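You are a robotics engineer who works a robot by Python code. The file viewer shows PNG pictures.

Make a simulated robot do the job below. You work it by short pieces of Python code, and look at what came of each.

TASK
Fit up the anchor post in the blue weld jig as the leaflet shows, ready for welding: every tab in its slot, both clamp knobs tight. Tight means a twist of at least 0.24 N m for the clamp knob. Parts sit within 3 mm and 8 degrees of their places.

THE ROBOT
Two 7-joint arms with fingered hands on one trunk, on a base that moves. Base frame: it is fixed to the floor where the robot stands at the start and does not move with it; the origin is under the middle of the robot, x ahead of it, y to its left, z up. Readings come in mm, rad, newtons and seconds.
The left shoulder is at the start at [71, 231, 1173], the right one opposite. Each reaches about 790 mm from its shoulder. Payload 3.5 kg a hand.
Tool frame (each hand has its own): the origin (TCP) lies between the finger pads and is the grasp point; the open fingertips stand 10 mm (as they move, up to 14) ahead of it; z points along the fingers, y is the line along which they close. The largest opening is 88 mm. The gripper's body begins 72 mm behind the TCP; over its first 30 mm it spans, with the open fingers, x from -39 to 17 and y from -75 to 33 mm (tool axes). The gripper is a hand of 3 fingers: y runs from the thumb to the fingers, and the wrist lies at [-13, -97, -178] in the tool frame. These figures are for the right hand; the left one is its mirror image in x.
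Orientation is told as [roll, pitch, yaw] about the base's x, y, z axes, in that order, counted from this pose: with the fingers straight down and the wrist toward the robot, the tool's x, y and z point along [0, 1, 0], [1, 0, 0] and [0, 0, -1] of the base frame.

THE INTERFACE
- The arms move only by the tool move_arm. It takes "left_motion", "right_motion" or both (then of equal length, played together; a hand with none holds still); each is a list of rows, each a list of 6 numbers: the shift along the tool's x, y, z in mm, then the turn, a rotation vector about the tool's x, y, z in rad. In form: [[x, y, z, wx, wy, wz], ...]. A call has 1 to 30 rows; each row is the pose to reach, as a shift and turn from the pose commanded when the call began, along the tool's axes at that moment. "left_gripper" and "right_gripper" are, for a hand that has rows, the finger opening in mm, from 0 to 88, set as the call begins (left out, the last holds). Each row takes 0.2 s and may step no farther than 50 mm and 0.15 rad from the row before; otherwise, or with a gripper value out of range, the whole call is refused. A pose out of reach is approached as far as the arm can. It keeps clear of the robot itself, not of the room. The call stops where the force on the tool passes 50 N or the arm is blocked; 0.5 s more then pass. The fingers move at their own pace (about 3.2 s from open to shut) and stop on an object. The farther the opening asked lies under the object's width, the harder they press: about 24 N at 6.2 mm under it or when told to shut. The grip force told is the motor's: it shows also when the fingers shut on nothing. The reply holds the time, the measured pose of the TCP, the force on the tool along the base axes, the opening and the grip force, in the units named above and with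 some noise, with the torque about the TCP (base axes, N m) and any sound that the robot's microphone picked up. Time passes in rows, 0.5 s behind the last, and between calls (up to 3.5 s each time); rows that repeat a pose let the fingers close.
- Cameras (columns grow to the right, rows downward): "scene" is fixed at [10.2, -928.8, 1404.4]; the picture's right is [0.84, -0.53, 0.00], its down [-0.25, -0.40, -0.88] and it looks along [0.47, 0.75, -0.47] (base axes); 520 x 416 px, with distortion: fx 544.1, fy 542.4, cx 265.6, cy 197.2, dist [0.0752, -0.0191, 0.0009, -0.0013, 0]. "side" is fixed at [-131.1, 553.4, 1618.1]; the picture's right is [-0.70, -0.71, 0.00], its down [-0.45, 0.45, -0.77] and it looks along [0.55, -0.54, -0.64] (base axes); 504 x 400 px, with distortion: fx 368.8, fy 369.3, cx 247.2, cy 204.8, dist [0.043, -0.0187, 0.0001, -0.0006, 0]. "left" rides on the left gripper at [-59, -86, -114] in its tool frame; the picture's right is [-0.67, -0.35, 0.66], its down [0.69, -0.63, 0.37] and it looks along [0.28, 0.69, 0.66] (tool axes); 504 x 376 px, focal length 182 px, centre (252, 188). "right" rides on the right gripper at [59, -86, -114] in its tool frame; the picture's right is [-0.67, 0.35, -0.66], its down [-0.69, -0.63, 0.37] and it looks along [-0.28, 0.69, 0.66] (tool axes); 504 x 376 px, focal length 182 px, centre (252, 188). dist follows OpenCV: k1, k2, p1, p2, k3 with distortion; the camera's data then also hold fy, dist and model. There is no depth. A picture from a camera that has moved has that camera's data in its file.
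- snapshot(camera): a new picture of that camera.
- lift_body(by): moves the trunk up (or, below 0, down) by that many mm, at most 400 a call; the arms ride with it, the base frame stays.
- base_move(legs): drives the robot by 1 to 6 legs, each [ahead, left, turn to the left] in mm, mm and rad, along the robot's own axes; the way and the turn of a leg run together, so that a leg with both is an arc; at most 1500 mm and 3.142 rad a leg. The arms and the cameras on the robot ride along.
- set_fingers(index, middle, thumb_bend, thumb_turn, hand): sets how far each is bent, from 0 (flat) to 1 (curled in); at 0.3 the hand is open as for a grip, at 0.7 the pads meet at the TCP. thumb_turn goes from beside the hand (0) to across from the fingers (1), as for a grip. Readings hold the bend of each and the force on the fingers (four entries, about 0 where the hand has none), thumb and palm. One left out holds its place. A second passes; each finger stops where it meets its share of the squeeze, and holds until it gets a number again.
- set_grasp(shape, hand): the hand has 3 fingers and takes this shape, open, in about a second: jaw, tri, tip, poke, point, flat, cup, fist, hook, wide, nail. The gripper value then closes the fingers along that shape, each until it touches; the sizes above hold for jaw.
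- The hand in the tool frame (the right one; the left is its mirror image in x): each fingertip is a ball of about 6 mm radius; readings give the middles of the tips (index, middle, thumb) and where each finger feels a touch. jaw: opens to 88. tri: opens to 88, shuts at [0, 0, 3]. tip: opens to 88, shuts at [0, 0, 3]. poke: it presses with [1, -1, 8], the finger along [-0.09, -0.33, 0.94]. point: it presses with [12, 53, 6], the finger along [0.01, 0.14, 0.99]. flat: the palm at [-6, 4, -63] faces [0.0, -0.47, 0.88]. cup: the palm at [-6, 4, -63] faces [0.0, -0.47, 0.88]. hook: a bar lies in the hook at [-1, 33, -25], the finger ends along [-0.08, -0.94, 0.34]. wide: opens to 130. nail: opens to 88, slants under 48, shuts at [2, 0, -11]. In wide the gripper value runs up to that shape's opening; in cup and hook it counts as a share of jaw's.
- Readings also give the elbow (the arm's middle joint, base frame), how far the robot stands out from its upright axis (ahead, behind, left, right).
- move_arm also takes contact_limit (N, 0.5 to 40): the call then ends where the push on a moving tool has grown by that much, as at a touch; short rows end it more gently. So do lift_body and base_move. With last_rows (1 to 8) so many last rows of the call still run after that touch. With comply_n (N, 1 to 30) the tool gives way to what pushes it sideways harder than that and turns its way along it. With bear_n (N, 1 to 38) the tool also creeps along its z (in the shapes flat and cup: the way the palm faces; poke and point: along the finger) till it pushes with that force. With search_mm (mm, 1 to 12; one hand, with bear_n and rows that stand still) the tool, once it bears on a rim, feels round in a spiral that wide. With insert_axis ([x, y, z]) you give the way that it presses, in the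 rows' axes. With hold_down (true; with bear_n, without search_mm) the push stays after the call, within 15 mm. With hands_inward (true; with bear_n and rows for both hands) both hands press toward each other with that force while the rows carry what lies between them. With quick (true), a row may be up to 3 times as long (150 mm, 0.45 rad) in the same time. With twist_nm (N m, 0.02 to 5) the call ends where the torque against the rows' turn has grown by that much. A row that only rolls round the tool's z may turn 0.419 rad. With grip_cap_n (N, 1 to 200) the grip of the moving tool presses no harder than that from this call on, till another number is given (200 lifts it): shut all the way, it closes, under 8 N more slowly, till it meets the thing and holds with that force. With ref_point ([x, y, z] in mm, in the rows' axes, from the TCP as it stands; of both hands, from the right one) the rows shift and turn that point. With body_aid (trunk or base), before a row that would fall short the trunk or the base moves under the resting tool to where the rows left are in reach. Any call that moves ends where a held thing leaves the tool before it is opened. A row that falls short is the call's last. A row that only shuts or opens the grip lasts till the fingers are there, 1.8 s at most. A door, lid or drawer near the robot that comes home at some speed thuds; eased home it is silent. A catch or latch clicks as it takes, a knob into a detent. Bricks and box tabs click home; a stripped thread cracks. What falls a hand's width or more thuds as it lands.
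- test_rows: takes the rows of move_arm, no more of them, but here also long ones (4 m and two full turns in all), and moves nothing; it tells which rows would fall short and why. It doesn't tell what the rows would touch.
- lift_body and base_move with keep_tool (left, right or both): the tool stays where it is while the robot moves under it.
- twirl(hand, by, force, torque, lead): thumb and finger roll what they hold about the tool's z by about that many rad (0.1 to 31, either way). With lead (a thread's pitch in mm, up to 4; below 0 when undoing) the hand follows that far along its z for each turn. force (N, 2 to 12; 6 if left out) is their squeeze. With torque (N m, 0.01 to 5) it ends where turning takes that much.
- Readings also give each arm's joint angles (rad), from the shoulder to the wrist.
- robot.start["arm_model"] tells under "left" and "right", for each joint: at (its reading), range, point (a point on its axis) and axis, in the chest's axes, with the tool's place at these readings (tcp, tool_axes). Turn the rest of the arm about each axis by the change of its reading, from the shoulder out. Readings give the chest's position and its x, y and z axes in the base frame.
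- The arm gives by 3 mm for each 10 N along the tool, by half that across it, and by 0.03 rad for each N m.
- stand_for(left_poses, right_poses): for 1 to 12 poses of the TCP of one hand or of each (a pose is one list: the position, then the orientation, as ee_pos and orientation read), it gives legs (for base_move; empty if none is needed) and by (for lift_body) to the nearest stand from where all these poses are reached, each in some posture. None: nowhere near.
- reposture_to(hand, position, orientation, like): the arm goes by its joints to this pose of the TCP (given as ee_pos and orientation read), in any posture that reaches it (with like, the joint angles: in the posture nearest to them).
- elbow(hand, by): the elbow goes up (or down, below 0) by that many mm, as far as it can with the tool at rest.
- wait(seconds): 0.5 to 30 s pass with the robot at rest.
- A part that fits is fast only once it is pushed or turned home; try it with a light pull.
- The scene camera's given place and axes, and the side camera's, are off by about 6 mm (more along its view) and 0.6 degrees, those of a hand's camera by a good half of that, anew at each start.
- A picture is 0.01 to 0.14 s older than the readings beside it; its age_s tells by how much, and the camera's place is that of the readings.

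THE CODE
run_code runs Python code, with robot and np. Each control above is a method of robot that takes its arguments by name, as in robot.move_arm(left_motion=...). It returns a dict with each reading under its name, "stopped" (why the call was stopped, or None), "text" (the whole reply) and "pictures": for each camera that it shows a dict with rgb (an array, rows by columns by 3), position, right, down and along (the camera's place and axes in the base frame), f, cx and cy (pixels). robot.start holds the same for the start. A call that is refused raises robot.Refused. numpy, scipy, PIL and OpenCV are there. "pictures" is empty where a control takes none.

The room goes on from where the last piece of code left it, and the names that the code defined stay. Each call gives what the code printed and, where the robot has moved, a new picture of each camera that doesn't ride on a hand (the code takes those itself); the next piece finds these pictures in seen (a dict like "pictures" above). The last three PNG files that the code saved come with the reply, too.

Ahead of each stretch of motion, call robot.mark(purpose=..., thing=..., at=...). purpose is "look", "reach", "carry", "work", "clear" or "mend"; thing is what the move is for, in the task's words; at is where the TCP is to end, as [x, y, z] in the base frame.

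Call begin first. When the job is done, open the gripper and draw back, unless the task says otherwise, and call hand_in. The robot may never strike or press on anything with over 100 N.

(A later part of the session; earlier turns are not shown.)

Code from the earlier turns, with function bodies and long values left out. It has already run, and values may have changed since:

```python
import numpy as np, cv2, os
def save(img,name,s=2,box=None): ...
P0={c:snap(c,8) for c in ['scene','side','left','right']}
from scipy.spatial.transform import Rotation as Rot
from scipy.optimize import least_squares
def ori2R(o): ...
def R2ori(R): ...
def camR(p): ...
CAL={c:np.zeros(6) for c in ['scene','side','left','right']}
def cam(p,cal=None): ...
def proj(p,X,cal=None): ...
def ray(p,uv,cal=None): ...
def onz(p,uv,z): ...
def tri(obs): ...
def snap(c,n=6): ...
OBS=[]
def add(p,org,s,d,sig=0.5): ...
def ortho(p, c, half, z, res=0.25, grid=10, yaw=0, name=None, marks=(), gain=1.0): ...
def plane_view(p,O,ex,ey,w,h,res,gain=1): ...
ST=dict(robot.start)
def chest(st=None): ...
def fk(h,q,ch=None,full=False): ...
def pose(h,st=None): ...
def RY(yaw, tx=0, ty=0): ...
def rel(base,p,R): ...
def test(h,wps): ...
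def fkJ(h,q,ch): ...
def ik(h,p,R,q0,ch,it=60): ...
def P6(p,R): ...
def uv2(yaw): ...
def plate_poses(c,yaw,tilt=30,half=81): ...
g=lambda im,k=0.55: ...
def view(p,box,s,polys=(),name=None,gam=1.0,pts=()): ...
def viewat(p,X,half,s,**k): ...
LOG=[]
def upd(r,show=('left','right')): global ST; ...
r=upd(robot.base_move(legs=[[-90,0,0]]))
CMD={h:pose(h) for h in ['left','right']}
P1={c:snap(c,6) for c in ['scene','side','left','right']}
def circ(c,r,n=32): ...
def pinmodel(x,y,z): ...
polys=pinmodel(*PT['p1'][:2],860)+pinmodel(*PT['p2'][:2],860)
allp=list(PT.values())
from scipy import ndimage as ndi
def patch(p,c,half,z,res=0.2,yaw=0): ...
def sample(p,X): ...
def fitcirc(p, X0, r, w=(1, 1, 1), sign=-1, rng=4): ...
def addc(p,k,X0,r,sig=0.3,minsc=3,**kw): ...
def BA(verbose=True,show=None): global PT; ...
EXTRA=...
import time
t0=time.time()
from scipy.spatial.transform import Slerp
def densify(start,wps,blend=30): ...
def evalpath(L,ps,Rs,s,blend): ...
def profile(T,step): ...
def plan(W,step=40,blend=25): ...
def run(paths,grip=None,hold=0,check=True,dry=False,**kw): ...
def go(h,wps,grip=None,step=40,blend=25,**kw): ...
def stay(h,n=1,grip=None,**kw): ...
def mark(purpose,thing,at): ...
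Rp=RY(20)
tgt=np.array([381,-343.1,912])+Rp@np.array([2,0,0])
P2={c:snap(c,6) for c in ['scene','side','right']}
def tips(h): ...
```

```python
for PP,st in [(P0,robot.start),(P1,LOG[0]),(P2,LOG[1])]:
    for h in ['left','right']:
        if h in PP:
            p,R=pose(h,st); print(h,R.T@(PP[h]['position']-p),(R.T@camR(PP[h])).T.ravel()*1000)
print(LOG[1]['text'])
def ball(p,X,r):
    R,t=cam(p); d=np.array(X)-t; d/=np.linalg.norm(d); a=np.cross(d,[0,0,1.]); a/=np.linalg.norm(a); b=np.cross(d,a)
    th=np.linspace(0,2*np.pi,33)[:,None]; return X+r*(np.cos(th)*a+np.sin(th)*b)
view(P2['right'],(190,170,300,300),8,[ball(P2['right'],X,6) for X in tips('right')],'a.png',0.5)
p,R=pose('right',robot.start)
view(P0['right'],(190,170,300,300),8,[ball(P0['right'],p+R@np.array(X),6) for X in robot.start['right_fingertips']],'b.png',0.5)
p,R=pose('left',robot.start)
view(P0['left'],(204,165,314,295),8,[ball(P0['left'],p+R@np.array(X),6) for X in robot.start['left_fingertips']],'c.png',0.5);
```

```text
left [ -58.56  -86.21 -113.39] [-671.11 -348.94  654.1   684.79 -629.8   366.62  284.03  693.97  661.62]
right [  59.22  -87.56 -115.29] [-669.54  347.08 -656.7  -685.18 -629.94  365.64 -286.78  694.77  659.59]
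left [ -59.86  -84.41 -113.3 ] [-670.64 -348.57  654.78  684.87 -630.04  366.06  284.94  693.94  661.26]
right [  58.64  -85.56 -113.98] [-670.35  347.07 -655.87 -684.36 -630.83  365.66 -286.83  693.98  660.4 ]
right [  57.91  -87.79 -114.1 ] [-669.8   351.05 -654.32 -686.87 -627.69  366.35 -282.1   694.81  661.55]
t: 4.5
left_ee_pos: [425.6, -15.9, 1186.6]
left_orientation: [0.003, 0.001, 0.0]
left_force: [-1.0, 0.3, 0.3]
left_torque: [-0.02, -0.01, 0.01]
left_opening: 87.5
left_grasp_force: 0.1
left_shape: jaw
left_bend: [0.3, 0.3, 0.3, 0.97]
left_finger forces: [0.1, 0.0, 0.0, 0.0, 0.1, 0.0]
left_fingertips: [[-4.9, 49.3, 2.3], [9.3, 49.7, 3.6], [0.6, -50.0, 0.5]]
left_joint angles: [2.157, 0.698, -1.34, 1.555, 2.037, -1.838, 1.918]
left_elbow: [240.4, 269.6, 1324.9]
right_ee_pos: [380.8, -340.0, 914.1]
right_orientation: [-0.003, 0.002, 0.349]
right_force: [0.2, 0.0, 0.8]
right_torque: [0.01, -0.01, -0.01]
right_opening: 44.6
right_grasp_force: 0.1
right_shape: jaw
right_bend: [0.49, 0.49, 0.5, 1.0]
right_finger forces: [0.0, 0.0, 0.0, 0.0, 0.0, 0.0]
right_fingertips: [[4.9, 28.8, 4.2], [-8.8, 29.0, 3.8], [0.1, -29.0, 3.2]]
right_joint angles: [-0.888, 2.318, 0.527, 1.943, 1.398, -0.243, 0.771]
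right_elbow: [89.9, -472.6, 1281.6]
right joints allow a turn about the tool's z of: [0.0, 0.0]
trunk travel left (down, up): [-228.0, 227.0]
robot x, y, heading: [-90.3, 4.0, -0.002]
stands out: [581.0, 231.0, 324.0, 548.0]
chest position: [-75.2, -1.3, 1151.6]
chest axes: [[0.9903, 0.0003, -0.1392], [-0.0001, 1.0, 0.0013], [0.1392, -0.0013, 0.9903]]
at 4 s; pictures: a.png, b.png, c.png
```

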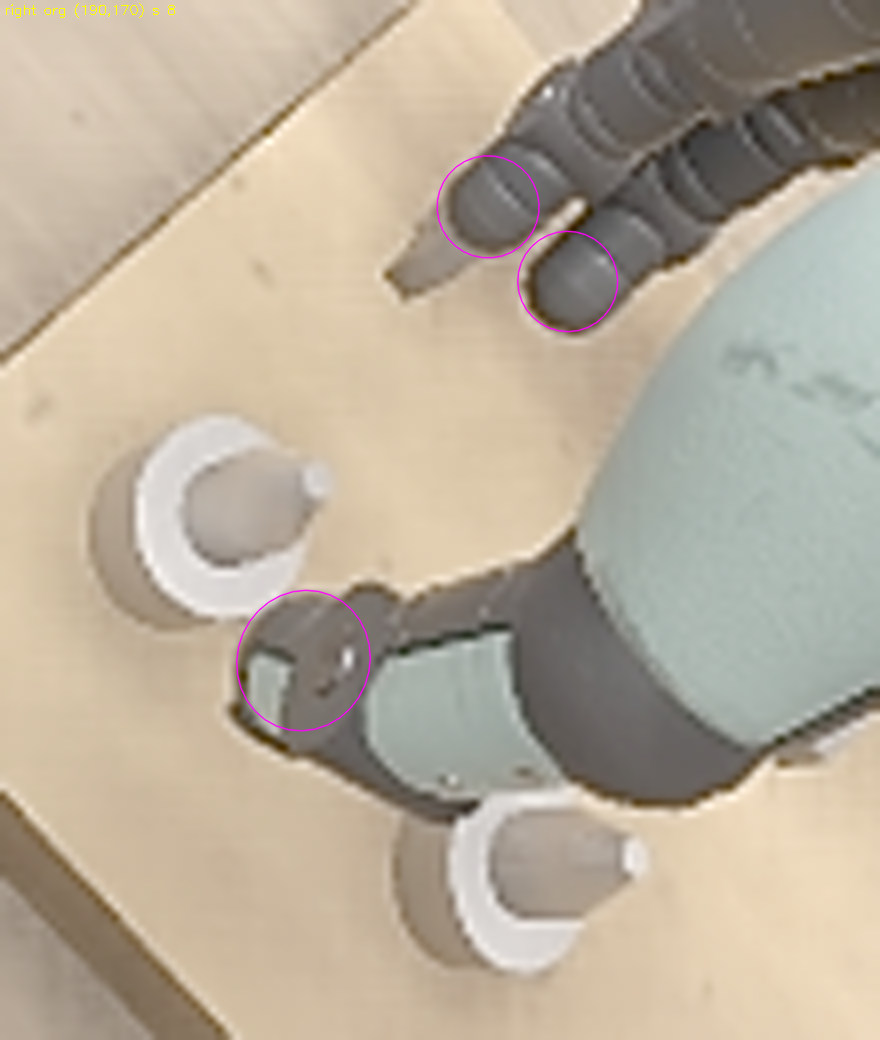

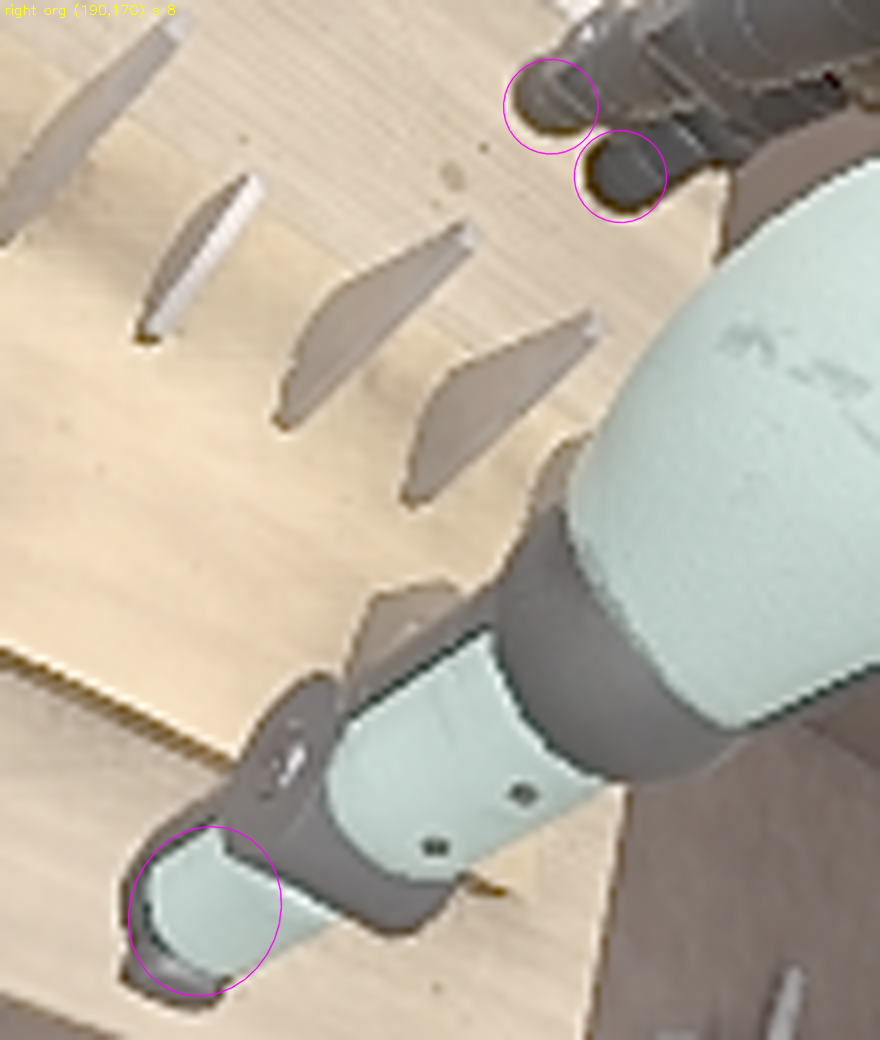

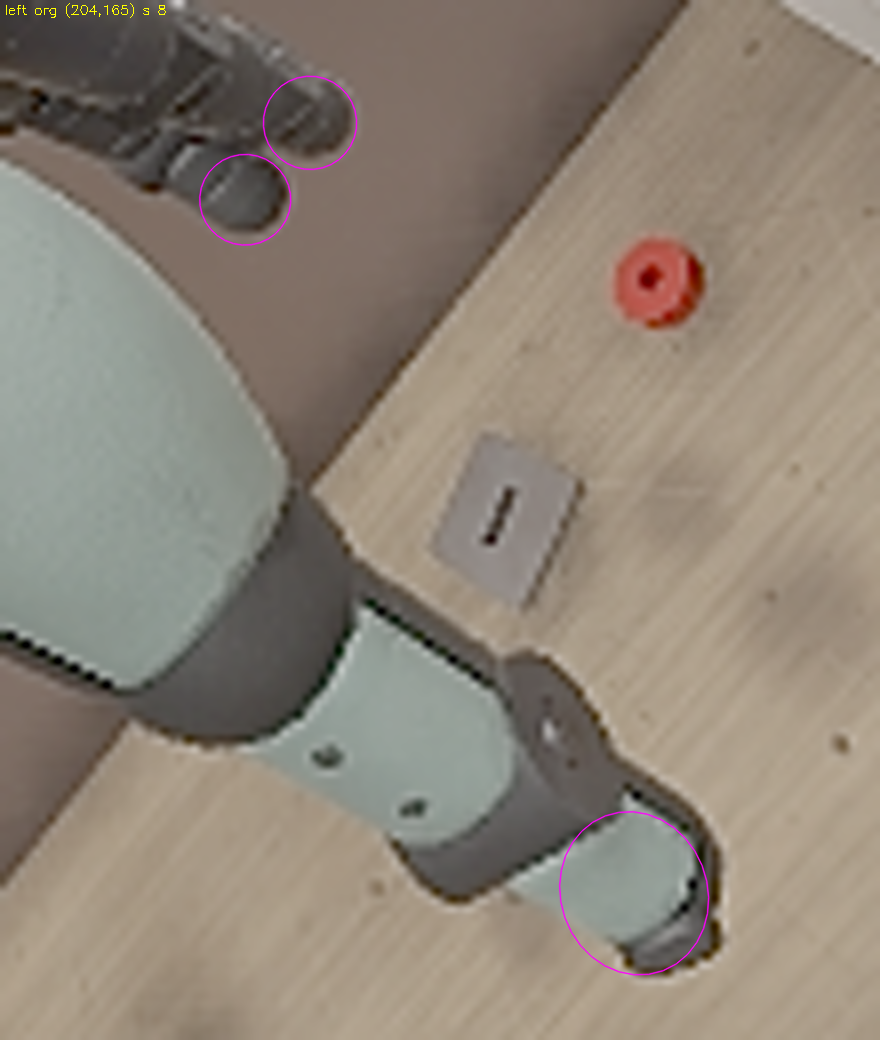

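```python
for h in ['left','right']:
    q=snap(h,1)
    for p in [P0[h],P1[h]]+([P2[h]] if h in P2 else [])+[q]: print(h,p['position'],p['along']*1000,p['right']*1000)
Mr=np.array([[-0.6703,0.3480,-0.6554],[-0.6849,-0.6300,0.3660],[-0.2850,0.6942,0.6609]]).T
u_,s_,v_=np.linalg.svd(Mr); Mr=u_@v_
MNT={'right':(np.array([59,-86,-114.]),Mr),'left':(np.array([-59,-86,-114.]),np.diag([-1,1,1.])@Mr@np.diag([-1,1,1.]))}
def toolof(p,adj=False):
    t,M=MNT[p['name']]; R=camR(p)@M.T; pos=np.array(p['position'],float)
    if adj and 'adj' in p:
        R=Rot.from_rotvec(p['adj'][3:]).as_matrix()@R; pos=pos+p['adj'][:3]
    return pos-R@t,R
for p in [P0['left'],P1['left'],P0['right'],P1['right'],P2['right'],q]:
    a,R=toolof(p); print(a,np.degrees(R2ori(R)))
print(CMD['right'][0])
view(P2['right'],(50,20,260,180),6,[circ(PT['c1'],13),circ(PT['s1'],5),circ(PT['hB'],6.2),circ(PT['earR'],4)],'a.png');
```

```text
left [ 431.1  -75.3 1299.8] [ 693.4  286.  -661.5] [-349.6 -669.2 -655.8]
left [ 340.8  -75.4 1299.8] [ 693.2  286.9 -661.1] [-349.2 -668.7 -656.5]
left [ 341.3  -75.5 1299.7] [ 692.2  286.1 -662.5] [-349.9 -669.9 -654.9]
right [ 233.2 -344.4 1222. ] [ 694.4 -284.8 -660.9] [ 348.4 -670.5  655. ]
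right [ 143.  -344.6 1222.1] [ 693.6 -283.5 -662.3] [ 348.4 -672.6  652.9]
right [ 278.6 -315.2 1028.2] [ 748.9  -29.8 -662.1] [ 559.5 -507.1  655.6]
right [ 278.6 -315.2 1028.2] [ 748.9  -29.8 -662.1] [ 559.5 -507.1  655.6]
[ 516.95  -16.16 1185.76] [ 0.09  0.09 -0.03]
[ 426.63  -16.11 1185.82] [ 0.15  0.09 -0.  ]
[ 319.23 -403.32 1107.98] [ 0.02 -0.    0.02]
[ 228.89 -403.28 1107.85] [ 0.18  0.04 -0.03]
[ 379.48 -341.19  914.09] [-0.11  0.15 20.2 ]
[ 379.48 -341.19  914.09] [-0.11  0.15 20.2 ]
[ 380.32 -341.22  912.  ]
at 4 s; pictures: a.png
```

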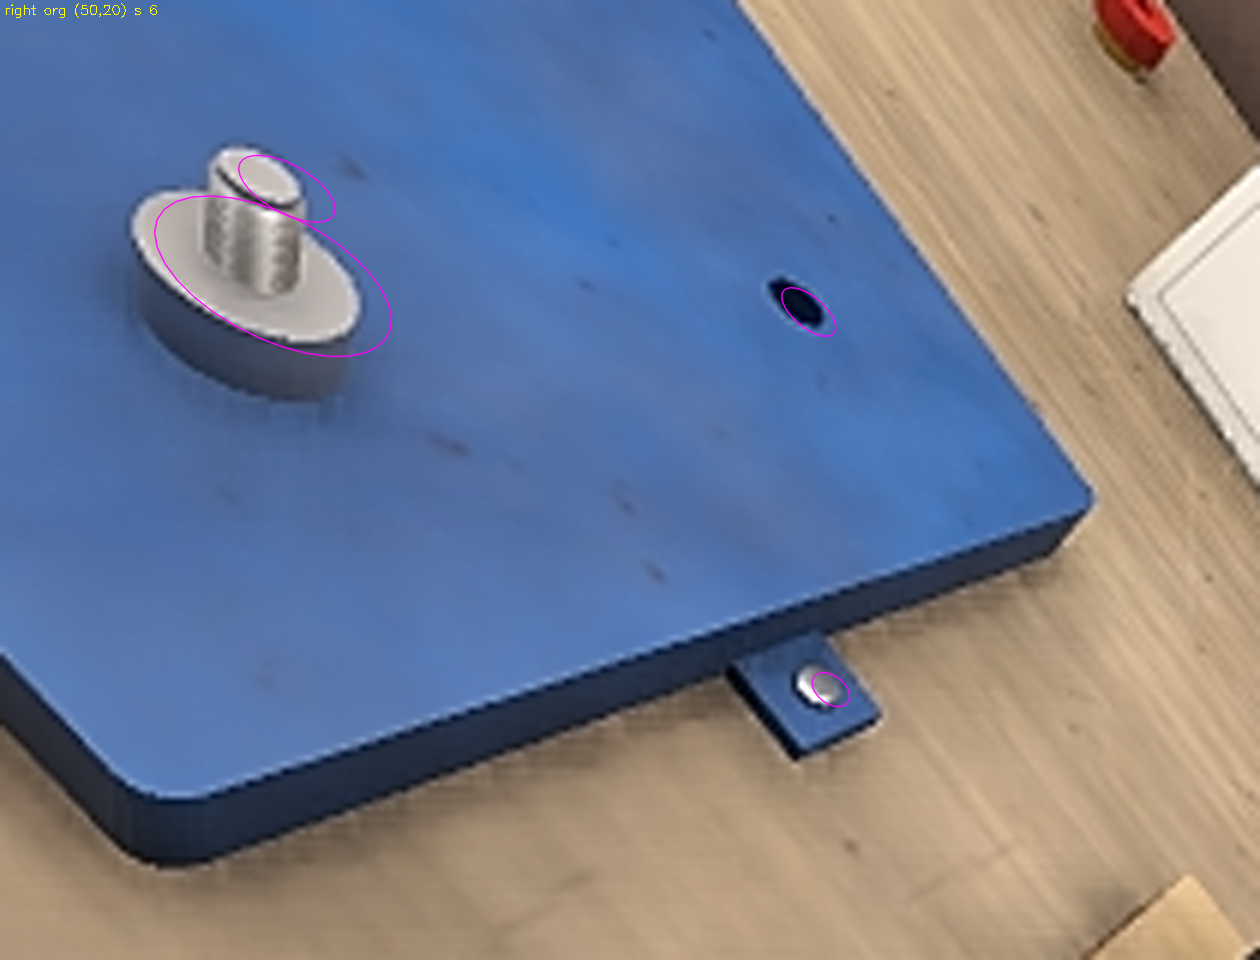

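```python
Q={c:snap(c,6) for c in ['left','right']}
for p in [P1['left'],Q['left']]:
    print(p['age_s'],[ (fitcirc(p,PT[k],6.2,w=(0,.5,1))[0]-PT[k])[:2] for k in ['hA','hB']], [proj(p,fitcirc(p,PT[k],6.2,w=(0,.5,1))[0]) for k in ['hA','hB']])
for p in [P2['right'],Q['right']]:
    print(p['age_s'],[proj(p,fitcirc(p,PT[k],r,w=(0,0,1) if k!='c1' else (1,0,0),sign=1,rng=7)[0]) for k,r in [('c1',13),('pc1',12)]])
print(np.abs(P2['right']['rgb'].astype(int)-Q['right']['rgb']).mean())
print(robot.start['pictures'].keys())
```

```text
0.036 [array([0.1, 0.1]), array([0.1, 0. ])] [array([414.13, 292.79]), array([392.81, 202.97])]
0.035 [array([-0.6, -0.6]), array([-0.3, -0.8])] [array([414.99, 293.86]), array([393.49, 203.44])]
0.038 [array([90.49, 63.38]), array([218.12, 234.46])]
0.038 [array([90.49, 63.38]), array([218.12, 234.46])]
5.320740811099854
dict_keys(['scene', 'right', 'left', 'side'])
at 4 s; pictures: none, as the robot has not moved
```

```python
def toolcam(h):
    t,M=MNT[h]; return dict(name=h,position=t,right=M[:,0],down=M[:,1],along=M[:,2],f=182.,cx=252.,cy=188.)
TC={h:toolcam(h) for h in MNT}
TIPOBS={'right':(np.array([[4.9,28.8,4.2],[-8.8,29.0,3.8],[4.6,49.3,2.0],[-9.3,50.6,2.8]]),np.array([190,170])+np.array([(491,210),(571,292),(553,95),(623,174)])/8),
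 'left':(np.array([[-4.9,49.3,2.3],[9.3,49.7,3.6]]),np.array([204,165])+np.array([(313,117),(245,194)])/8)}
EXTRA.append(lambda c,X:np.concatenate([(proj(TC[h],TIPOBS[h][0],c)-TIPOBS[h][1]).ravel()/0.8 for h in TC]))
p=P2['right']
add(p,(50,20),6,dict(s1=(257,176),c1=(236,263),hB=(797,304),earR=(820,686),lfL=(1127,298),jNR=(160,797)),0.35)
add(p,(190,170),8,dict(p1=(316,481),p2=(635,859)),0.3)
add(p,(0,0),2.5,dict(rNL=(410,597),rFL=(621,414),k2=(601,52)),0.5)
addc(p,'c1',PT['c1']+[0,3,0],13,w=(1,0,0),sign=1); addc(p,'pc1',PT['pc1']+[0,3,0],12,w=(0,0,1),sign=1); addc(p,'pc2',PT['pc2']+[0,3,0],12,w=(0,0,1),sign=1)
p=Q['left']
for k in ['hA','hB']: addc(p,k,PT[k],6.2,w=(0,0.5,1))
for k in ['c1','c2']: addc(p,k,PT[k],13,w=(1,0,0),sign=1)
def tipobs(hp,tl,sp,org,s,uvs,sig=0.6):
    uv=np.array(org)+np.array(uvs)/s; tl=np.array(tl,float)
    def e(c,X):
        a,R=toolof(hp,True); return (proj(sp,a+tl@R.T,c)-uv).ravel()/sig
    EXTRA.append(e)
tipobs(P2['right'],[[4.9,28.8,4.2],[-8.8,29.0,3.8]],P2['scene'],(202,216),8,[(547,357),(606,385)])
import inspect
_src='''
def BA(verbose=True,show=None):
    global PT
    cnt={}
    for o in OBS: cnt[o[1]]=cnt.get(o[1],0)+1
    names=sorted(k for k in cnt if cnt[k]>1)
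    X0=[PT[n] if n in PT else tri([(p,uv) for p,k,uv,_ in OBS if k==n])[0] for n in names]
    cs=list(CAL); pics=[]
    for o in OBS:
        if not any(o[0] is q for q in pics): pics.append(o[0])
    hp=[p for p in pics if p['name'] in('left','right')]
    for p in hp: p.setdefault('adj',np.zeros(6))
    grp=[]
    for p in pics:
        oo=[o for o in OBS if o[0] is p and o[1] in names]
        if oo: grp.append((p,[names.index(o[1]) for o in oo],np.array([o[2] for o in oo]),np.array([o[3] for o in oo])[:,None]))
    sg={'scene':[4,4,7]+[0.007]*3,'side':[4,4,7]+[0.007]*3,'left':[2,2,3.5]+[0.004]*3,'right':[2,2,3.5]+[0.004]*3}
    n0=24+6*len(hp)
    def f(x):
        cal={c:x[6*i:6*i+6] for i,c in enumerate(cs)}
        for i,p in enumerate(hp): p['adj']=x[24+6*i:30+6*i].copy()
        XX=x[n0:].reshape(-1,3); X=dict(zip(names,XX))
        r=[((proj(p,XX[ii],cal)-uv)/s).ravel() for p,ii,uv,s in grp]
        r+=[cal[c]/sg[c] for c in cs]
        r+=[p['adj']/ADJS for p in hp]
        for e in EXTRA:
            try: r.append(np.atleast_1d(e(cal,X)))
            except KeyError: pass
        return np.concatenate(r)
    x0=np.concatenate([CAL[c] for c in cs]+[p['adj'] for p in hp]+X0)
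    r=least_squares(f,x0,x_scale='jac',loss='soft_l1',f_scale=2,max_nfev=15)
    f(r.x)
    for i,c in enumerate(cs): CAL[c]=r.x[6*i:6*i+6]
    PT=dict(zip(names,r.x[n0:].reshape(-1,3)))
    sd=np.sqrt(np.diag(np.linalg.inv(r.jac.T@r.jac)))
    if verbose:
        print('cost',r.cost,len(r.fun)-len(r.x))
        for i,c in enumerate(cs): print(c,CAL[c][:3],CAL[c][3:]*1000,'sd',sd[6*i:6*i+3],sd[6*i+3:6*i+6]*1000)
        print('adj',[(p['name'][0],p['adj'][:3].round(1).tolist(),(p['adj'][3:]*1000).round(1).tolist()) for p in hp[-6:]])
        for i,n in enumerate(names):
            if show is None or n in show: print(n,PT[n],sd[n0+3*i:n0+3+3*i],[round(float(np.linalg.norm(proj(p,PT[n])-uv)),1) for p,k,uv,_ in OBS if k==n])
'''
ADJS=np.array([1.0]*3+[0.002]*3)
exec(_src)
BA(show=['hA','hB','c1','c2','s1','p1','p2','pc1','pc2','rNL','t1','earR','k2','lfL'])
a,R=toolof(P2['right'],True); print(a,np.degrees(R2ori(R)),'pin in tool',R.T@(PT['pc1']-a))
```

```text
right c1 [ 358.1  -157.69  872.36] d [-3.4 -0.8] score 5.1
right pc1 [ 377.71 -341.61  873.44] d [-1.9 -1.5] score 7.1
right pc2 [ 388.86 -399.99  873.44] d [-1.4 -1.3] score 4.0
left hA [340.84 -50.6  860.03] d [-0.6 -0.6] score 10.1
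left hB [ 471.11 -140.64  860.05] d [-0.3 -0.8] score 10.1
left c1 [ 361.   -160.79  872.36] d [-0.5 -0.9] score 8.5
left c2 [450.74 -30.44 872.36] d [-0.6 -0.5] score 10.2
cost 44.5813274746298 200
scene [ 1.88 -0.61 -7.92] [ 2.43  2.58 -2.63] sd [2.11 2.14 3.01] [2.2  2.26 2.23]
side [-0.08 -2.35  4.58] [-0.44 -7.94  2.3 ] sd [2.94 2.98 4.18] [2.62 2.5  2.62]
left [ 1.86  2.64 -2.53] [-1.79  2.25  1.47] sd [0.82 0.75 1.49] [2.74 2.87 2.24]
right [ 0.87 -0.2   3.82] [-1.67 -6.15  2.79] sd [0.58 0.54 1.11] [2.2  2.48 2.13]
adj [('r', [0.5, 0.6, 0.1], [0.4, 1.0, 0.1]), ('l', [0.1, -0.1, -0.3], [-0.7, -0.4, 0.8]), ('l', [-0.8, -0.3, 0.1], [0.2, 1.4, -0.8]), ('r', [-1.1, 0.3, 0.4], [-0.0, 1.5, 1.1]), ('r', [0.9, -0.4, -0.4], [1.4, -1.0, -1.2]), ('l', [0.1, 0.2, -0.1], [0.5, -0.2, -0.4])]
c1 [ 359.68 -159.62  872.71] [1.06 0.83 1.27] [0.2, 0.1, 0.2, 0.2, 0.0, 1.1, 0.1]
c2 [449.58 -29.72 872.7 ] [1.19 1.02 1.28] [0.1, 0.2, 0.0, 0.2, 0.1, 0.1]
earR [ 428.37 -224.21  848.45] [1.17 0.85 1.46] [0.4, 0.5, 0.2, 0.0, 0.2]
hA [339.69 -49.74 860.16] [1.11 0.98 1.32] [0.1, 0.2, 0.0, 0.3, 0.0]
hB [ 469.59 -139.62  860.17] [1.15 0.87 1.32] [0.0, 0.1, 0.2, 0.1, 0.2, 0.2, 0.1]
k2 [747.03  38.24 859.86] [2.16 1.6  1.73] [0.1, 0.0, 0.1, 0.3, 0.1, 0.2, 0.1]
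lfL [637.8  -98.47 844.56] [1.68 1.17 1.6 ] [0.5, 0.7, 0.4, 0.7, 0.3, 0.7]
p1 [ 378.63 -342.46  891.96] [1.02 0.75 1.18] [0.3, 0.3, 1.0, 0.1]
p2 [ 389.45 -401.07  891.98] [1.05 0.84 1.18] [0.3, 0.2, 0.8, 0.2]
pc1 [ 378.69 -342.49  872.38] [1.02 0.75 1.2 ] [0.0, 0.1, 0.1, 0.1]
pc2 [ 389.5  -401.04  872.37] [1.05 0.83 1.2 ] [0.2, 0.3, 0.2, 0.4]
rNL [ 340.41 -319.24  859.22] [1.09 0.82 1.54] [0.3, 0.1, 0.5, 0.2]
s1 [ 359.71 -159.65  886.86] [1.06 0.85 1.26] [0.2, 0.3, 0.4, 0.3, 0.2]
t1 [581.18  78.89 840.17] [1.66 1.52 1.84] [0.1, 0.1, 0.0]
[ 380.51 -341.55  913.8 ] [-0.06  0.07 20.13] pin in tool [-0.21 -1.98 41.42]
at 4 s; pictures: none, as the robot has not moved
```

```python
def profile(T,step):
    n=1
    while True:
        v=np.array([min(1,(i+0.8)/2.5,((n-i-0.2)/3.6)**1.6) for i in range(n)])
        if v.sum()*step>=T or n==30: break
        n+=1
    return np.cumsum(v)/v.sum()*T
CMD['right']=(CMD['right'][0]+[0,0,0.7],CMD['right'][1])
tgt=np.r_[PT['pc1'][:2],873.0]+Rp@np.array([1.8,0,0])
go('right',[(tgt,Rp)],grip=34,step=20)
P3={c:snap(c,6) for c in ['scene','right']}
p=P3['right']; a,R=toolof(p); print(a,np.degrees(R2ori(R)),tgt)
view(p,(190,160,300,300),7,pinmodel(*PT['pc1'][:2],860.3)+pinmodel(*PT['pc2'][:2],860.3),'a.png',0.6)
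view(p,(0,0,504,376),2.5,[circ(PT['c1'],13),circ(PT['hB'],6.2)],'c.png',pts=list(PT.values()))
viewat(P3['scene'],(381,-343,880),35,12,polys=[ball(P3['scene'],X,6) for X in tips('right')],name='b.png',gam=0.7);
```

```text
t 5.7 stopped: None {"right joints allow a turn about the tool's z of": [0.0, -0.175]}
  right pos [377.4, -342.0, 874.2] ori [-0.17  0.11 20.  ] F [-0.3, -0.1, -0.6] T [-0.03, 0.03, 0.03] open 34.4 grip 0.0
     q [-1.133, 2.332, 0.684, 1.901, 1.0, -0.225, 1.1] elbow [101.1, -474.1, 1258.3] tips [[5.6, 23.5, 2.9], [-9.1, 22.7, 2.9], [-0.7, -22.4, 2.9]] ff [0.0, 0.0, 0.1, 0.1, 0.0, 0.0]
   err right [-0.67 -1.2   1.2 ] [-3.5   0.85 -0.06]
[ 377.15 -340.97  874.13] [-0.09  0.11 20.23] [ 378.07 -340.8   873.  ]
at 6 s; pictures: scene, side, a.png, c.png, b.png
```

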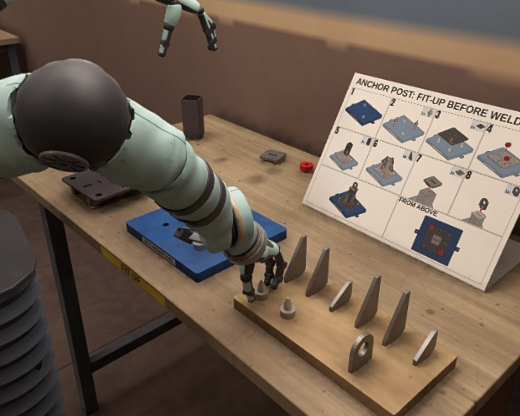

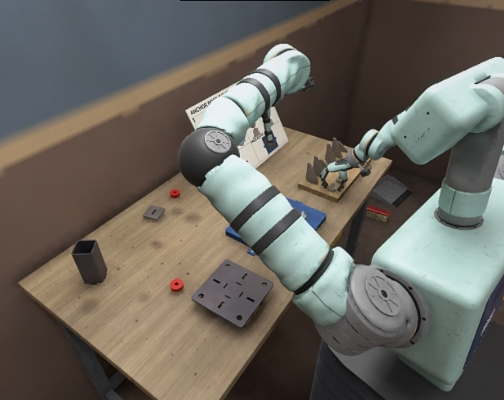

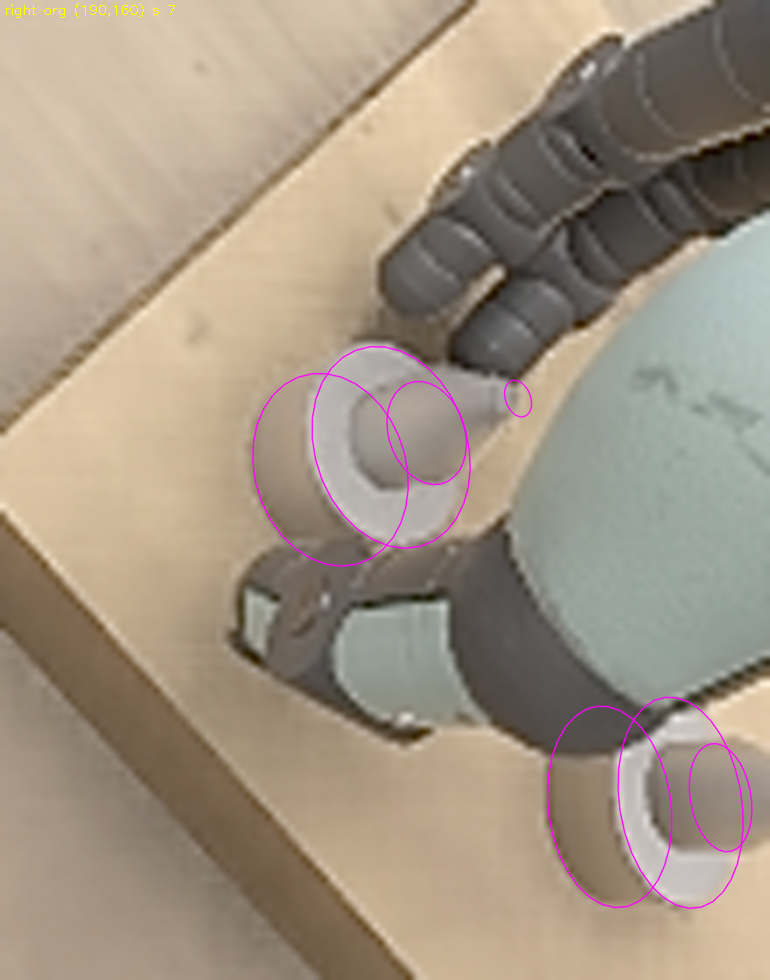

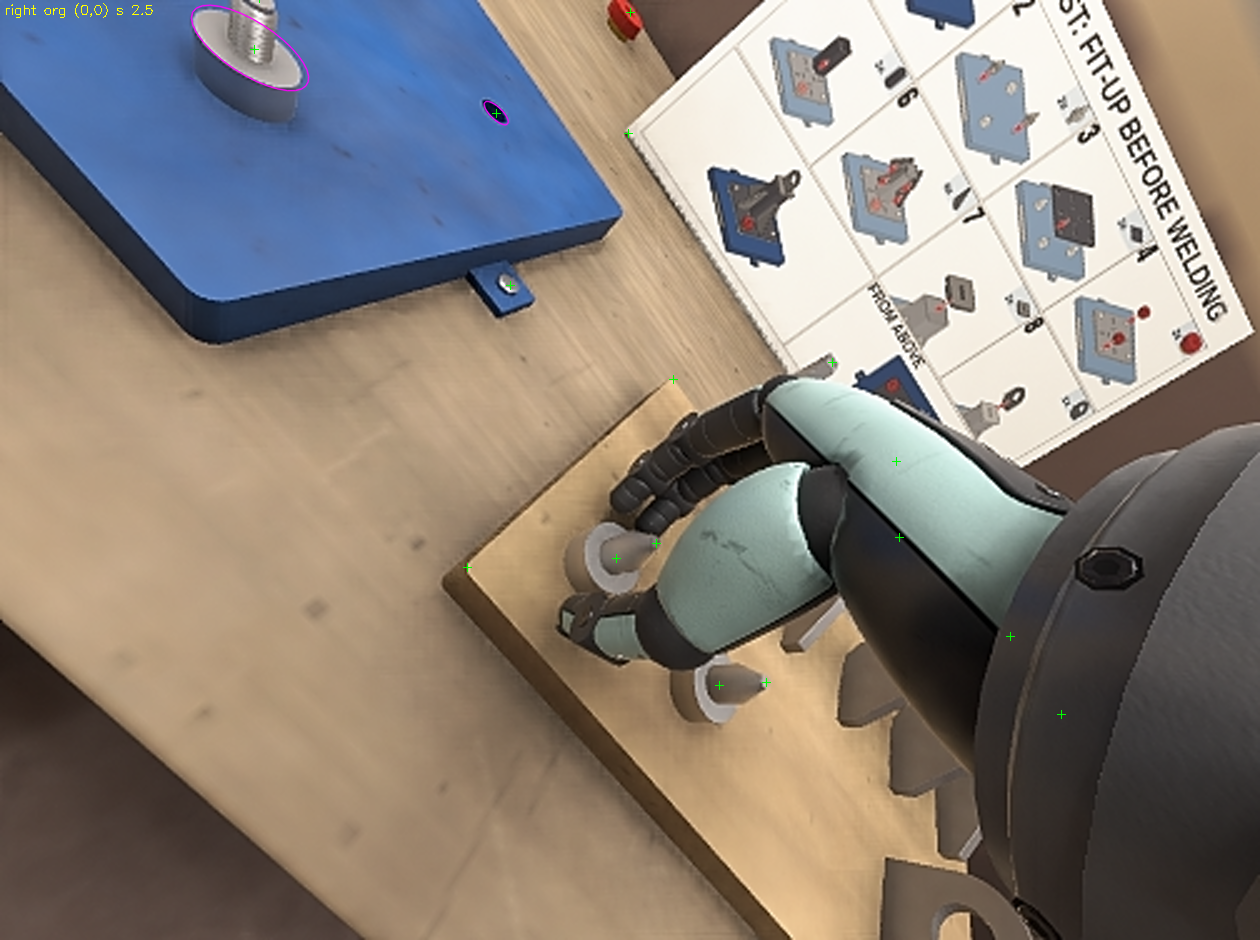

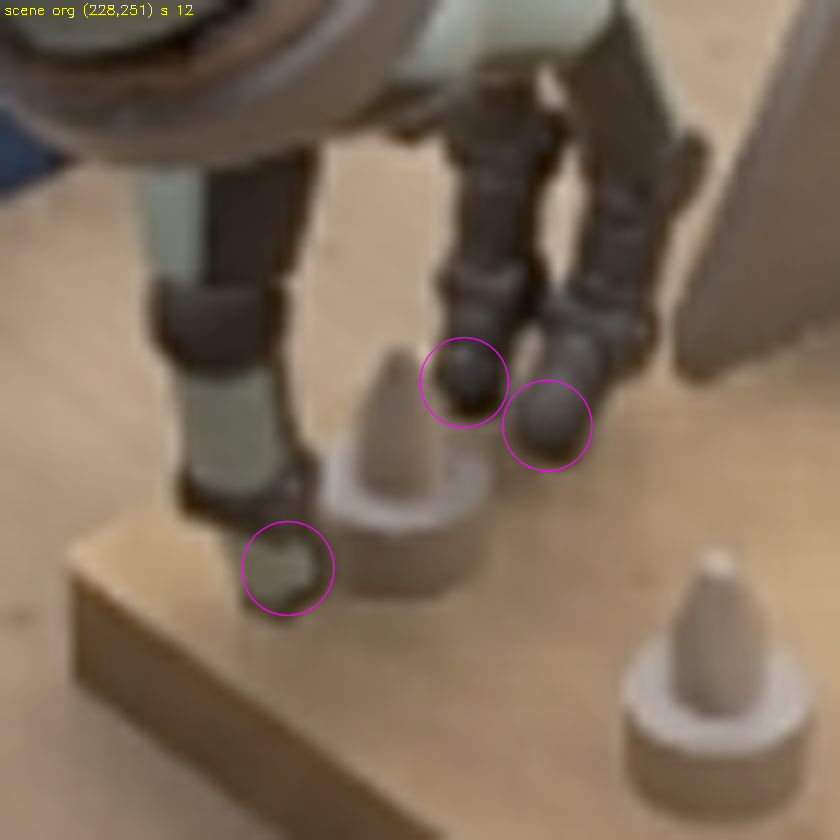

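```python
CMD['right']=(CMD['right'][0]+[-0.6,-0.1,1.2],Rot.from_rotvec([-0.002,0.001,0.002]).as_matrix()@CMD['right'][1])
tgt=np.r_[PT['pc1'][:2],870.6]+Rp@np.array([1.8,0,0])
run({'right':[(tgt,Rp)]*5},{'right':12},grip_cap_n=14)
P4={c:snap(c,6) for c in ['scene','right']}
p=P4['right']; a,R=toolof(p); print(a,np.degrees(R2ori(R)),tgt)
view(p,(190,160,300,300),7,pinmodel(*PT['pc1'][:2],860.3)+pinmodel(*PT['pc2'][:2],860.3),'a.png',0.6)
up=tgt+[0,0,55]
for hn,yw in [('hB',20),('hB',35),('hA',20),('hA',50)]:
    H=PT[hn]
    print(hn,yw); go('right',[(up,Rp),(H+[0,0,65],RY(yw)),(H+[0,0,10],RY(yw))],dry=True)
```

```text
t 6.8 stopped: None {'left_mean force': [-0.21, -0.01, 0.22], 'right_mean force': [-1.74, -0.58, 0.16], 'right_touch': [[3.6, 12.2, 1.9], [-8.7, 10.3, 2.6], [-0.1, -11.5, 2.5]], "right joints allow a turn about the tool's z of": [0.0, -0.175]}
  right pos [376.9, -341.3, 870.6] ori [-0.17  0.11 20.  ] F [-2.3, 0.5, -0.3] T [0.02, -0.01, 0.01] open 21.4 grip 13.9
     q [-1.162, 2.335, 0.707, 1.892, 0.981, -0.227, 1.114] elbow [106.6, -474.7, 1253.0] tips [[5.0, 15.0, 2.5], [-9.6, 14.8, 2.8], [0.3, -14.4, 1.9]] ff [6.3, 2.7, 0.0, 0.0, 11.3, 0.0]
   err right [-1.17 -0.5   0.  ] [-3.5   0.85 -0.06]
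[ 377.16 -340.55  870.23] [-0.17  0.16 20.11] [ 378.07 -340.8   870.6 ]
hB 20
12 rows right hand would fall short: row 7, 8, 9, 10, 11, 12 (row 7: joint 1, 2 at its end (1 is at the shoulder); short by 36.0 mm and 0.0 rad; another posture of the arm reaches the last pose; with body_aid the robot looks for a place from which the rows are in reach)
right fingertips at the last pose, as now bent (base frame): [[482.0, -130.0, 867.0], [487.0, -143.0, 867.0], [456.0, -145.0, 868.0]]
hB 35
12 rows right hand would fall short: row 7, 8, 9, 10, 11, 12 (row 7: joint 1, 2 at its end (1 is at the shoulder); short by 34.0 mm and 0.035 rad; another posture of the arm reaches the last pose; with body_aid the robot looks for a place from which the rows are in reach)
right fingertips at the last pose, as now bent (base frame): [[479.0, -127.0, 867.0], [487.0, -138.0, 867.0], [457.0, -148.0, 868.0]]
hA 20
13 rows right hand would fall short: row 7, 8, 9, 10, 11, 12, 13 (row 7: joint 1, 2 at its end (1 is at the shoulder); short by 7.0 mm and 0.0 rad; another posture of the arm reaches the last pose; with body_aid the robot looks for a place from which the rows are in reach)
right fingertips at the last pose, as now bent (base frame): [[352.0, -40.0, 867.0], [357.0, -53.0, 867.0], [326.0, -55.0, 868.0]]
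hA 50
13 rows right hand would fall short: row 8, 9, 10, 11, 12, 13 (row 8: joint 1, 2 at its end (1 is at the shoulder); short by 31.0 mm and 0.052 rad; another posture of the arm reaches the last pose; with body_aid the robot looks for a place from which the rows are in reach)
right fingertips at the last pose, as now bent (base frame): [[346.0, -35.0, 867.0], [357.0, -44.0, 867.0], [330.0, -61.0, 868.0]]
at 7 s; pictures: scene, side, a.png
```

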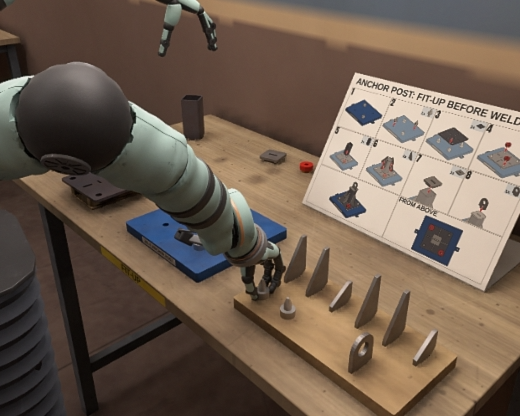

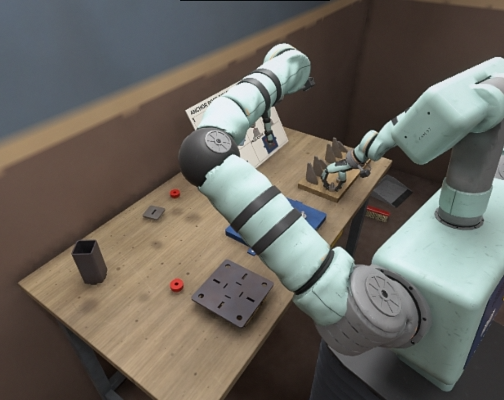

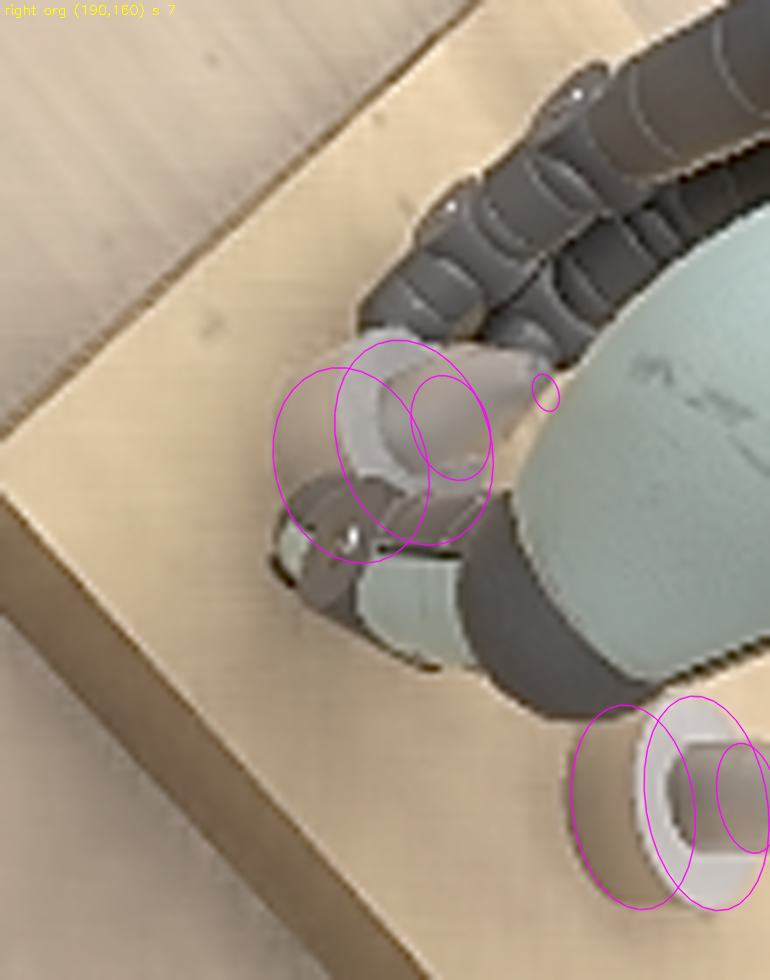

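```python
CMD['right']=(CMD['right'][0]+[-0.5,0,0],CMD['right'][1])
mark('carry','first locating pin',PT['hB']+[0,0,11])
p0=CMD['right'][0]+[-0.7,-0.25,0]
run({'right':[(p0+[0,0,z],Rp) for z in (1.5,6,14,26,44,62,76,83,85)]})
P5={c:snap(c,6) for c in ['scene','right','side']}
view(P5['right'],(190,160,300,300),7,[],'a.png',0.6)
viewat(P5['scene'],pose('right')[0],35,12,name='b.png',gam=0.7)
viewat(P5['side'],pose('right')[0],25,16,name='c.png',gam=0.7)
def jpath(h,q1,n=8):
    q0=np.array(ST[h+'_joint angles'])
    for s in np.linspace(0,1,n+1):
        p,R,pts=fk(h,q0+(q1-q0)*s,full=True); print(p.round(),np.degrees(R2ori(R)).round(),pts[3].round())
s=ik('right',PT['hB']+[0,0,90],RY(20),[0.7,0.9,-0.8,1.75,0.9,-1.25,1.0],chest()); print(s)
jpath('right',s[0])
```

```text
t 9.0 stopped: None {'right_touch': [[3.2, 13.1, 1.6], [-8.1, 12.4, 2.7], [0.4, -10.0, 2.0]], "right joints allow a turn about the tool's z of": [0.0, -1.396]}
  right pos [376.4, -340.6, 954.9] ori [ 0.06 -0.17 19.65] F [0.1, -0.4, -0.3] T [-0.02, -0.01, 0.0] open 21.5 grip 13.4
     q [-0.492, 2.56, 0.065, 2.002, 0.485, 0.056, 1.756] elbow [96.9, -412.6, 1350.2] tips [[5.9, 15.1, 2.7], [-9.8, 15.6, 2.5], [0.0, -14.2, 1.8]] ff [7.6, 3.3, 0.0, 0.0, 10.8, 0.0]
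   err right [-0.47  0.45 -0.7 ] [ 1.96 -2.48 -6.06]
(array([ 1.42,  1.05, -1.26,  1.83,  1.38, -1.19,  1.22]), np.float64(1.839499251725139e-15), 0.6832854143632132, array([ 222.32, -421.23, 1157.3 ]))
[ 375. -340.  959.] [-0. -0. 20.] [  98. -414. 1350.]
[ 402. -412. 1008.] [ -3. -12.   8.] [  48. -455. 1341.]
[ 410. -465. 1026.] [ -0. -19.  -4.] [  13. -491. 1308.]
[ 417. -485. 1014.] [  5. -21. -13.] [   2. -518. 1261.]
[ 433. -466.  984.] [ 10. -18. -17.] [  17. -532. 1211.]
[ 456. -408.  956.] [ 13. -13. -14.] [  55. -530. 1168.]
[ 475. -323.  940.] [12. -8. -6.] [ 110. -511. 1142.]
[ 481. -228.  939.] [ 8. -4.  6.] [ 169. -474. 1138.]
[ 470. -140.  950.] [ 0. -0. 20.] [ 222. -421. 1157.]
at 9 s; pictures: scene, side, a.png, b.png, c.png
```

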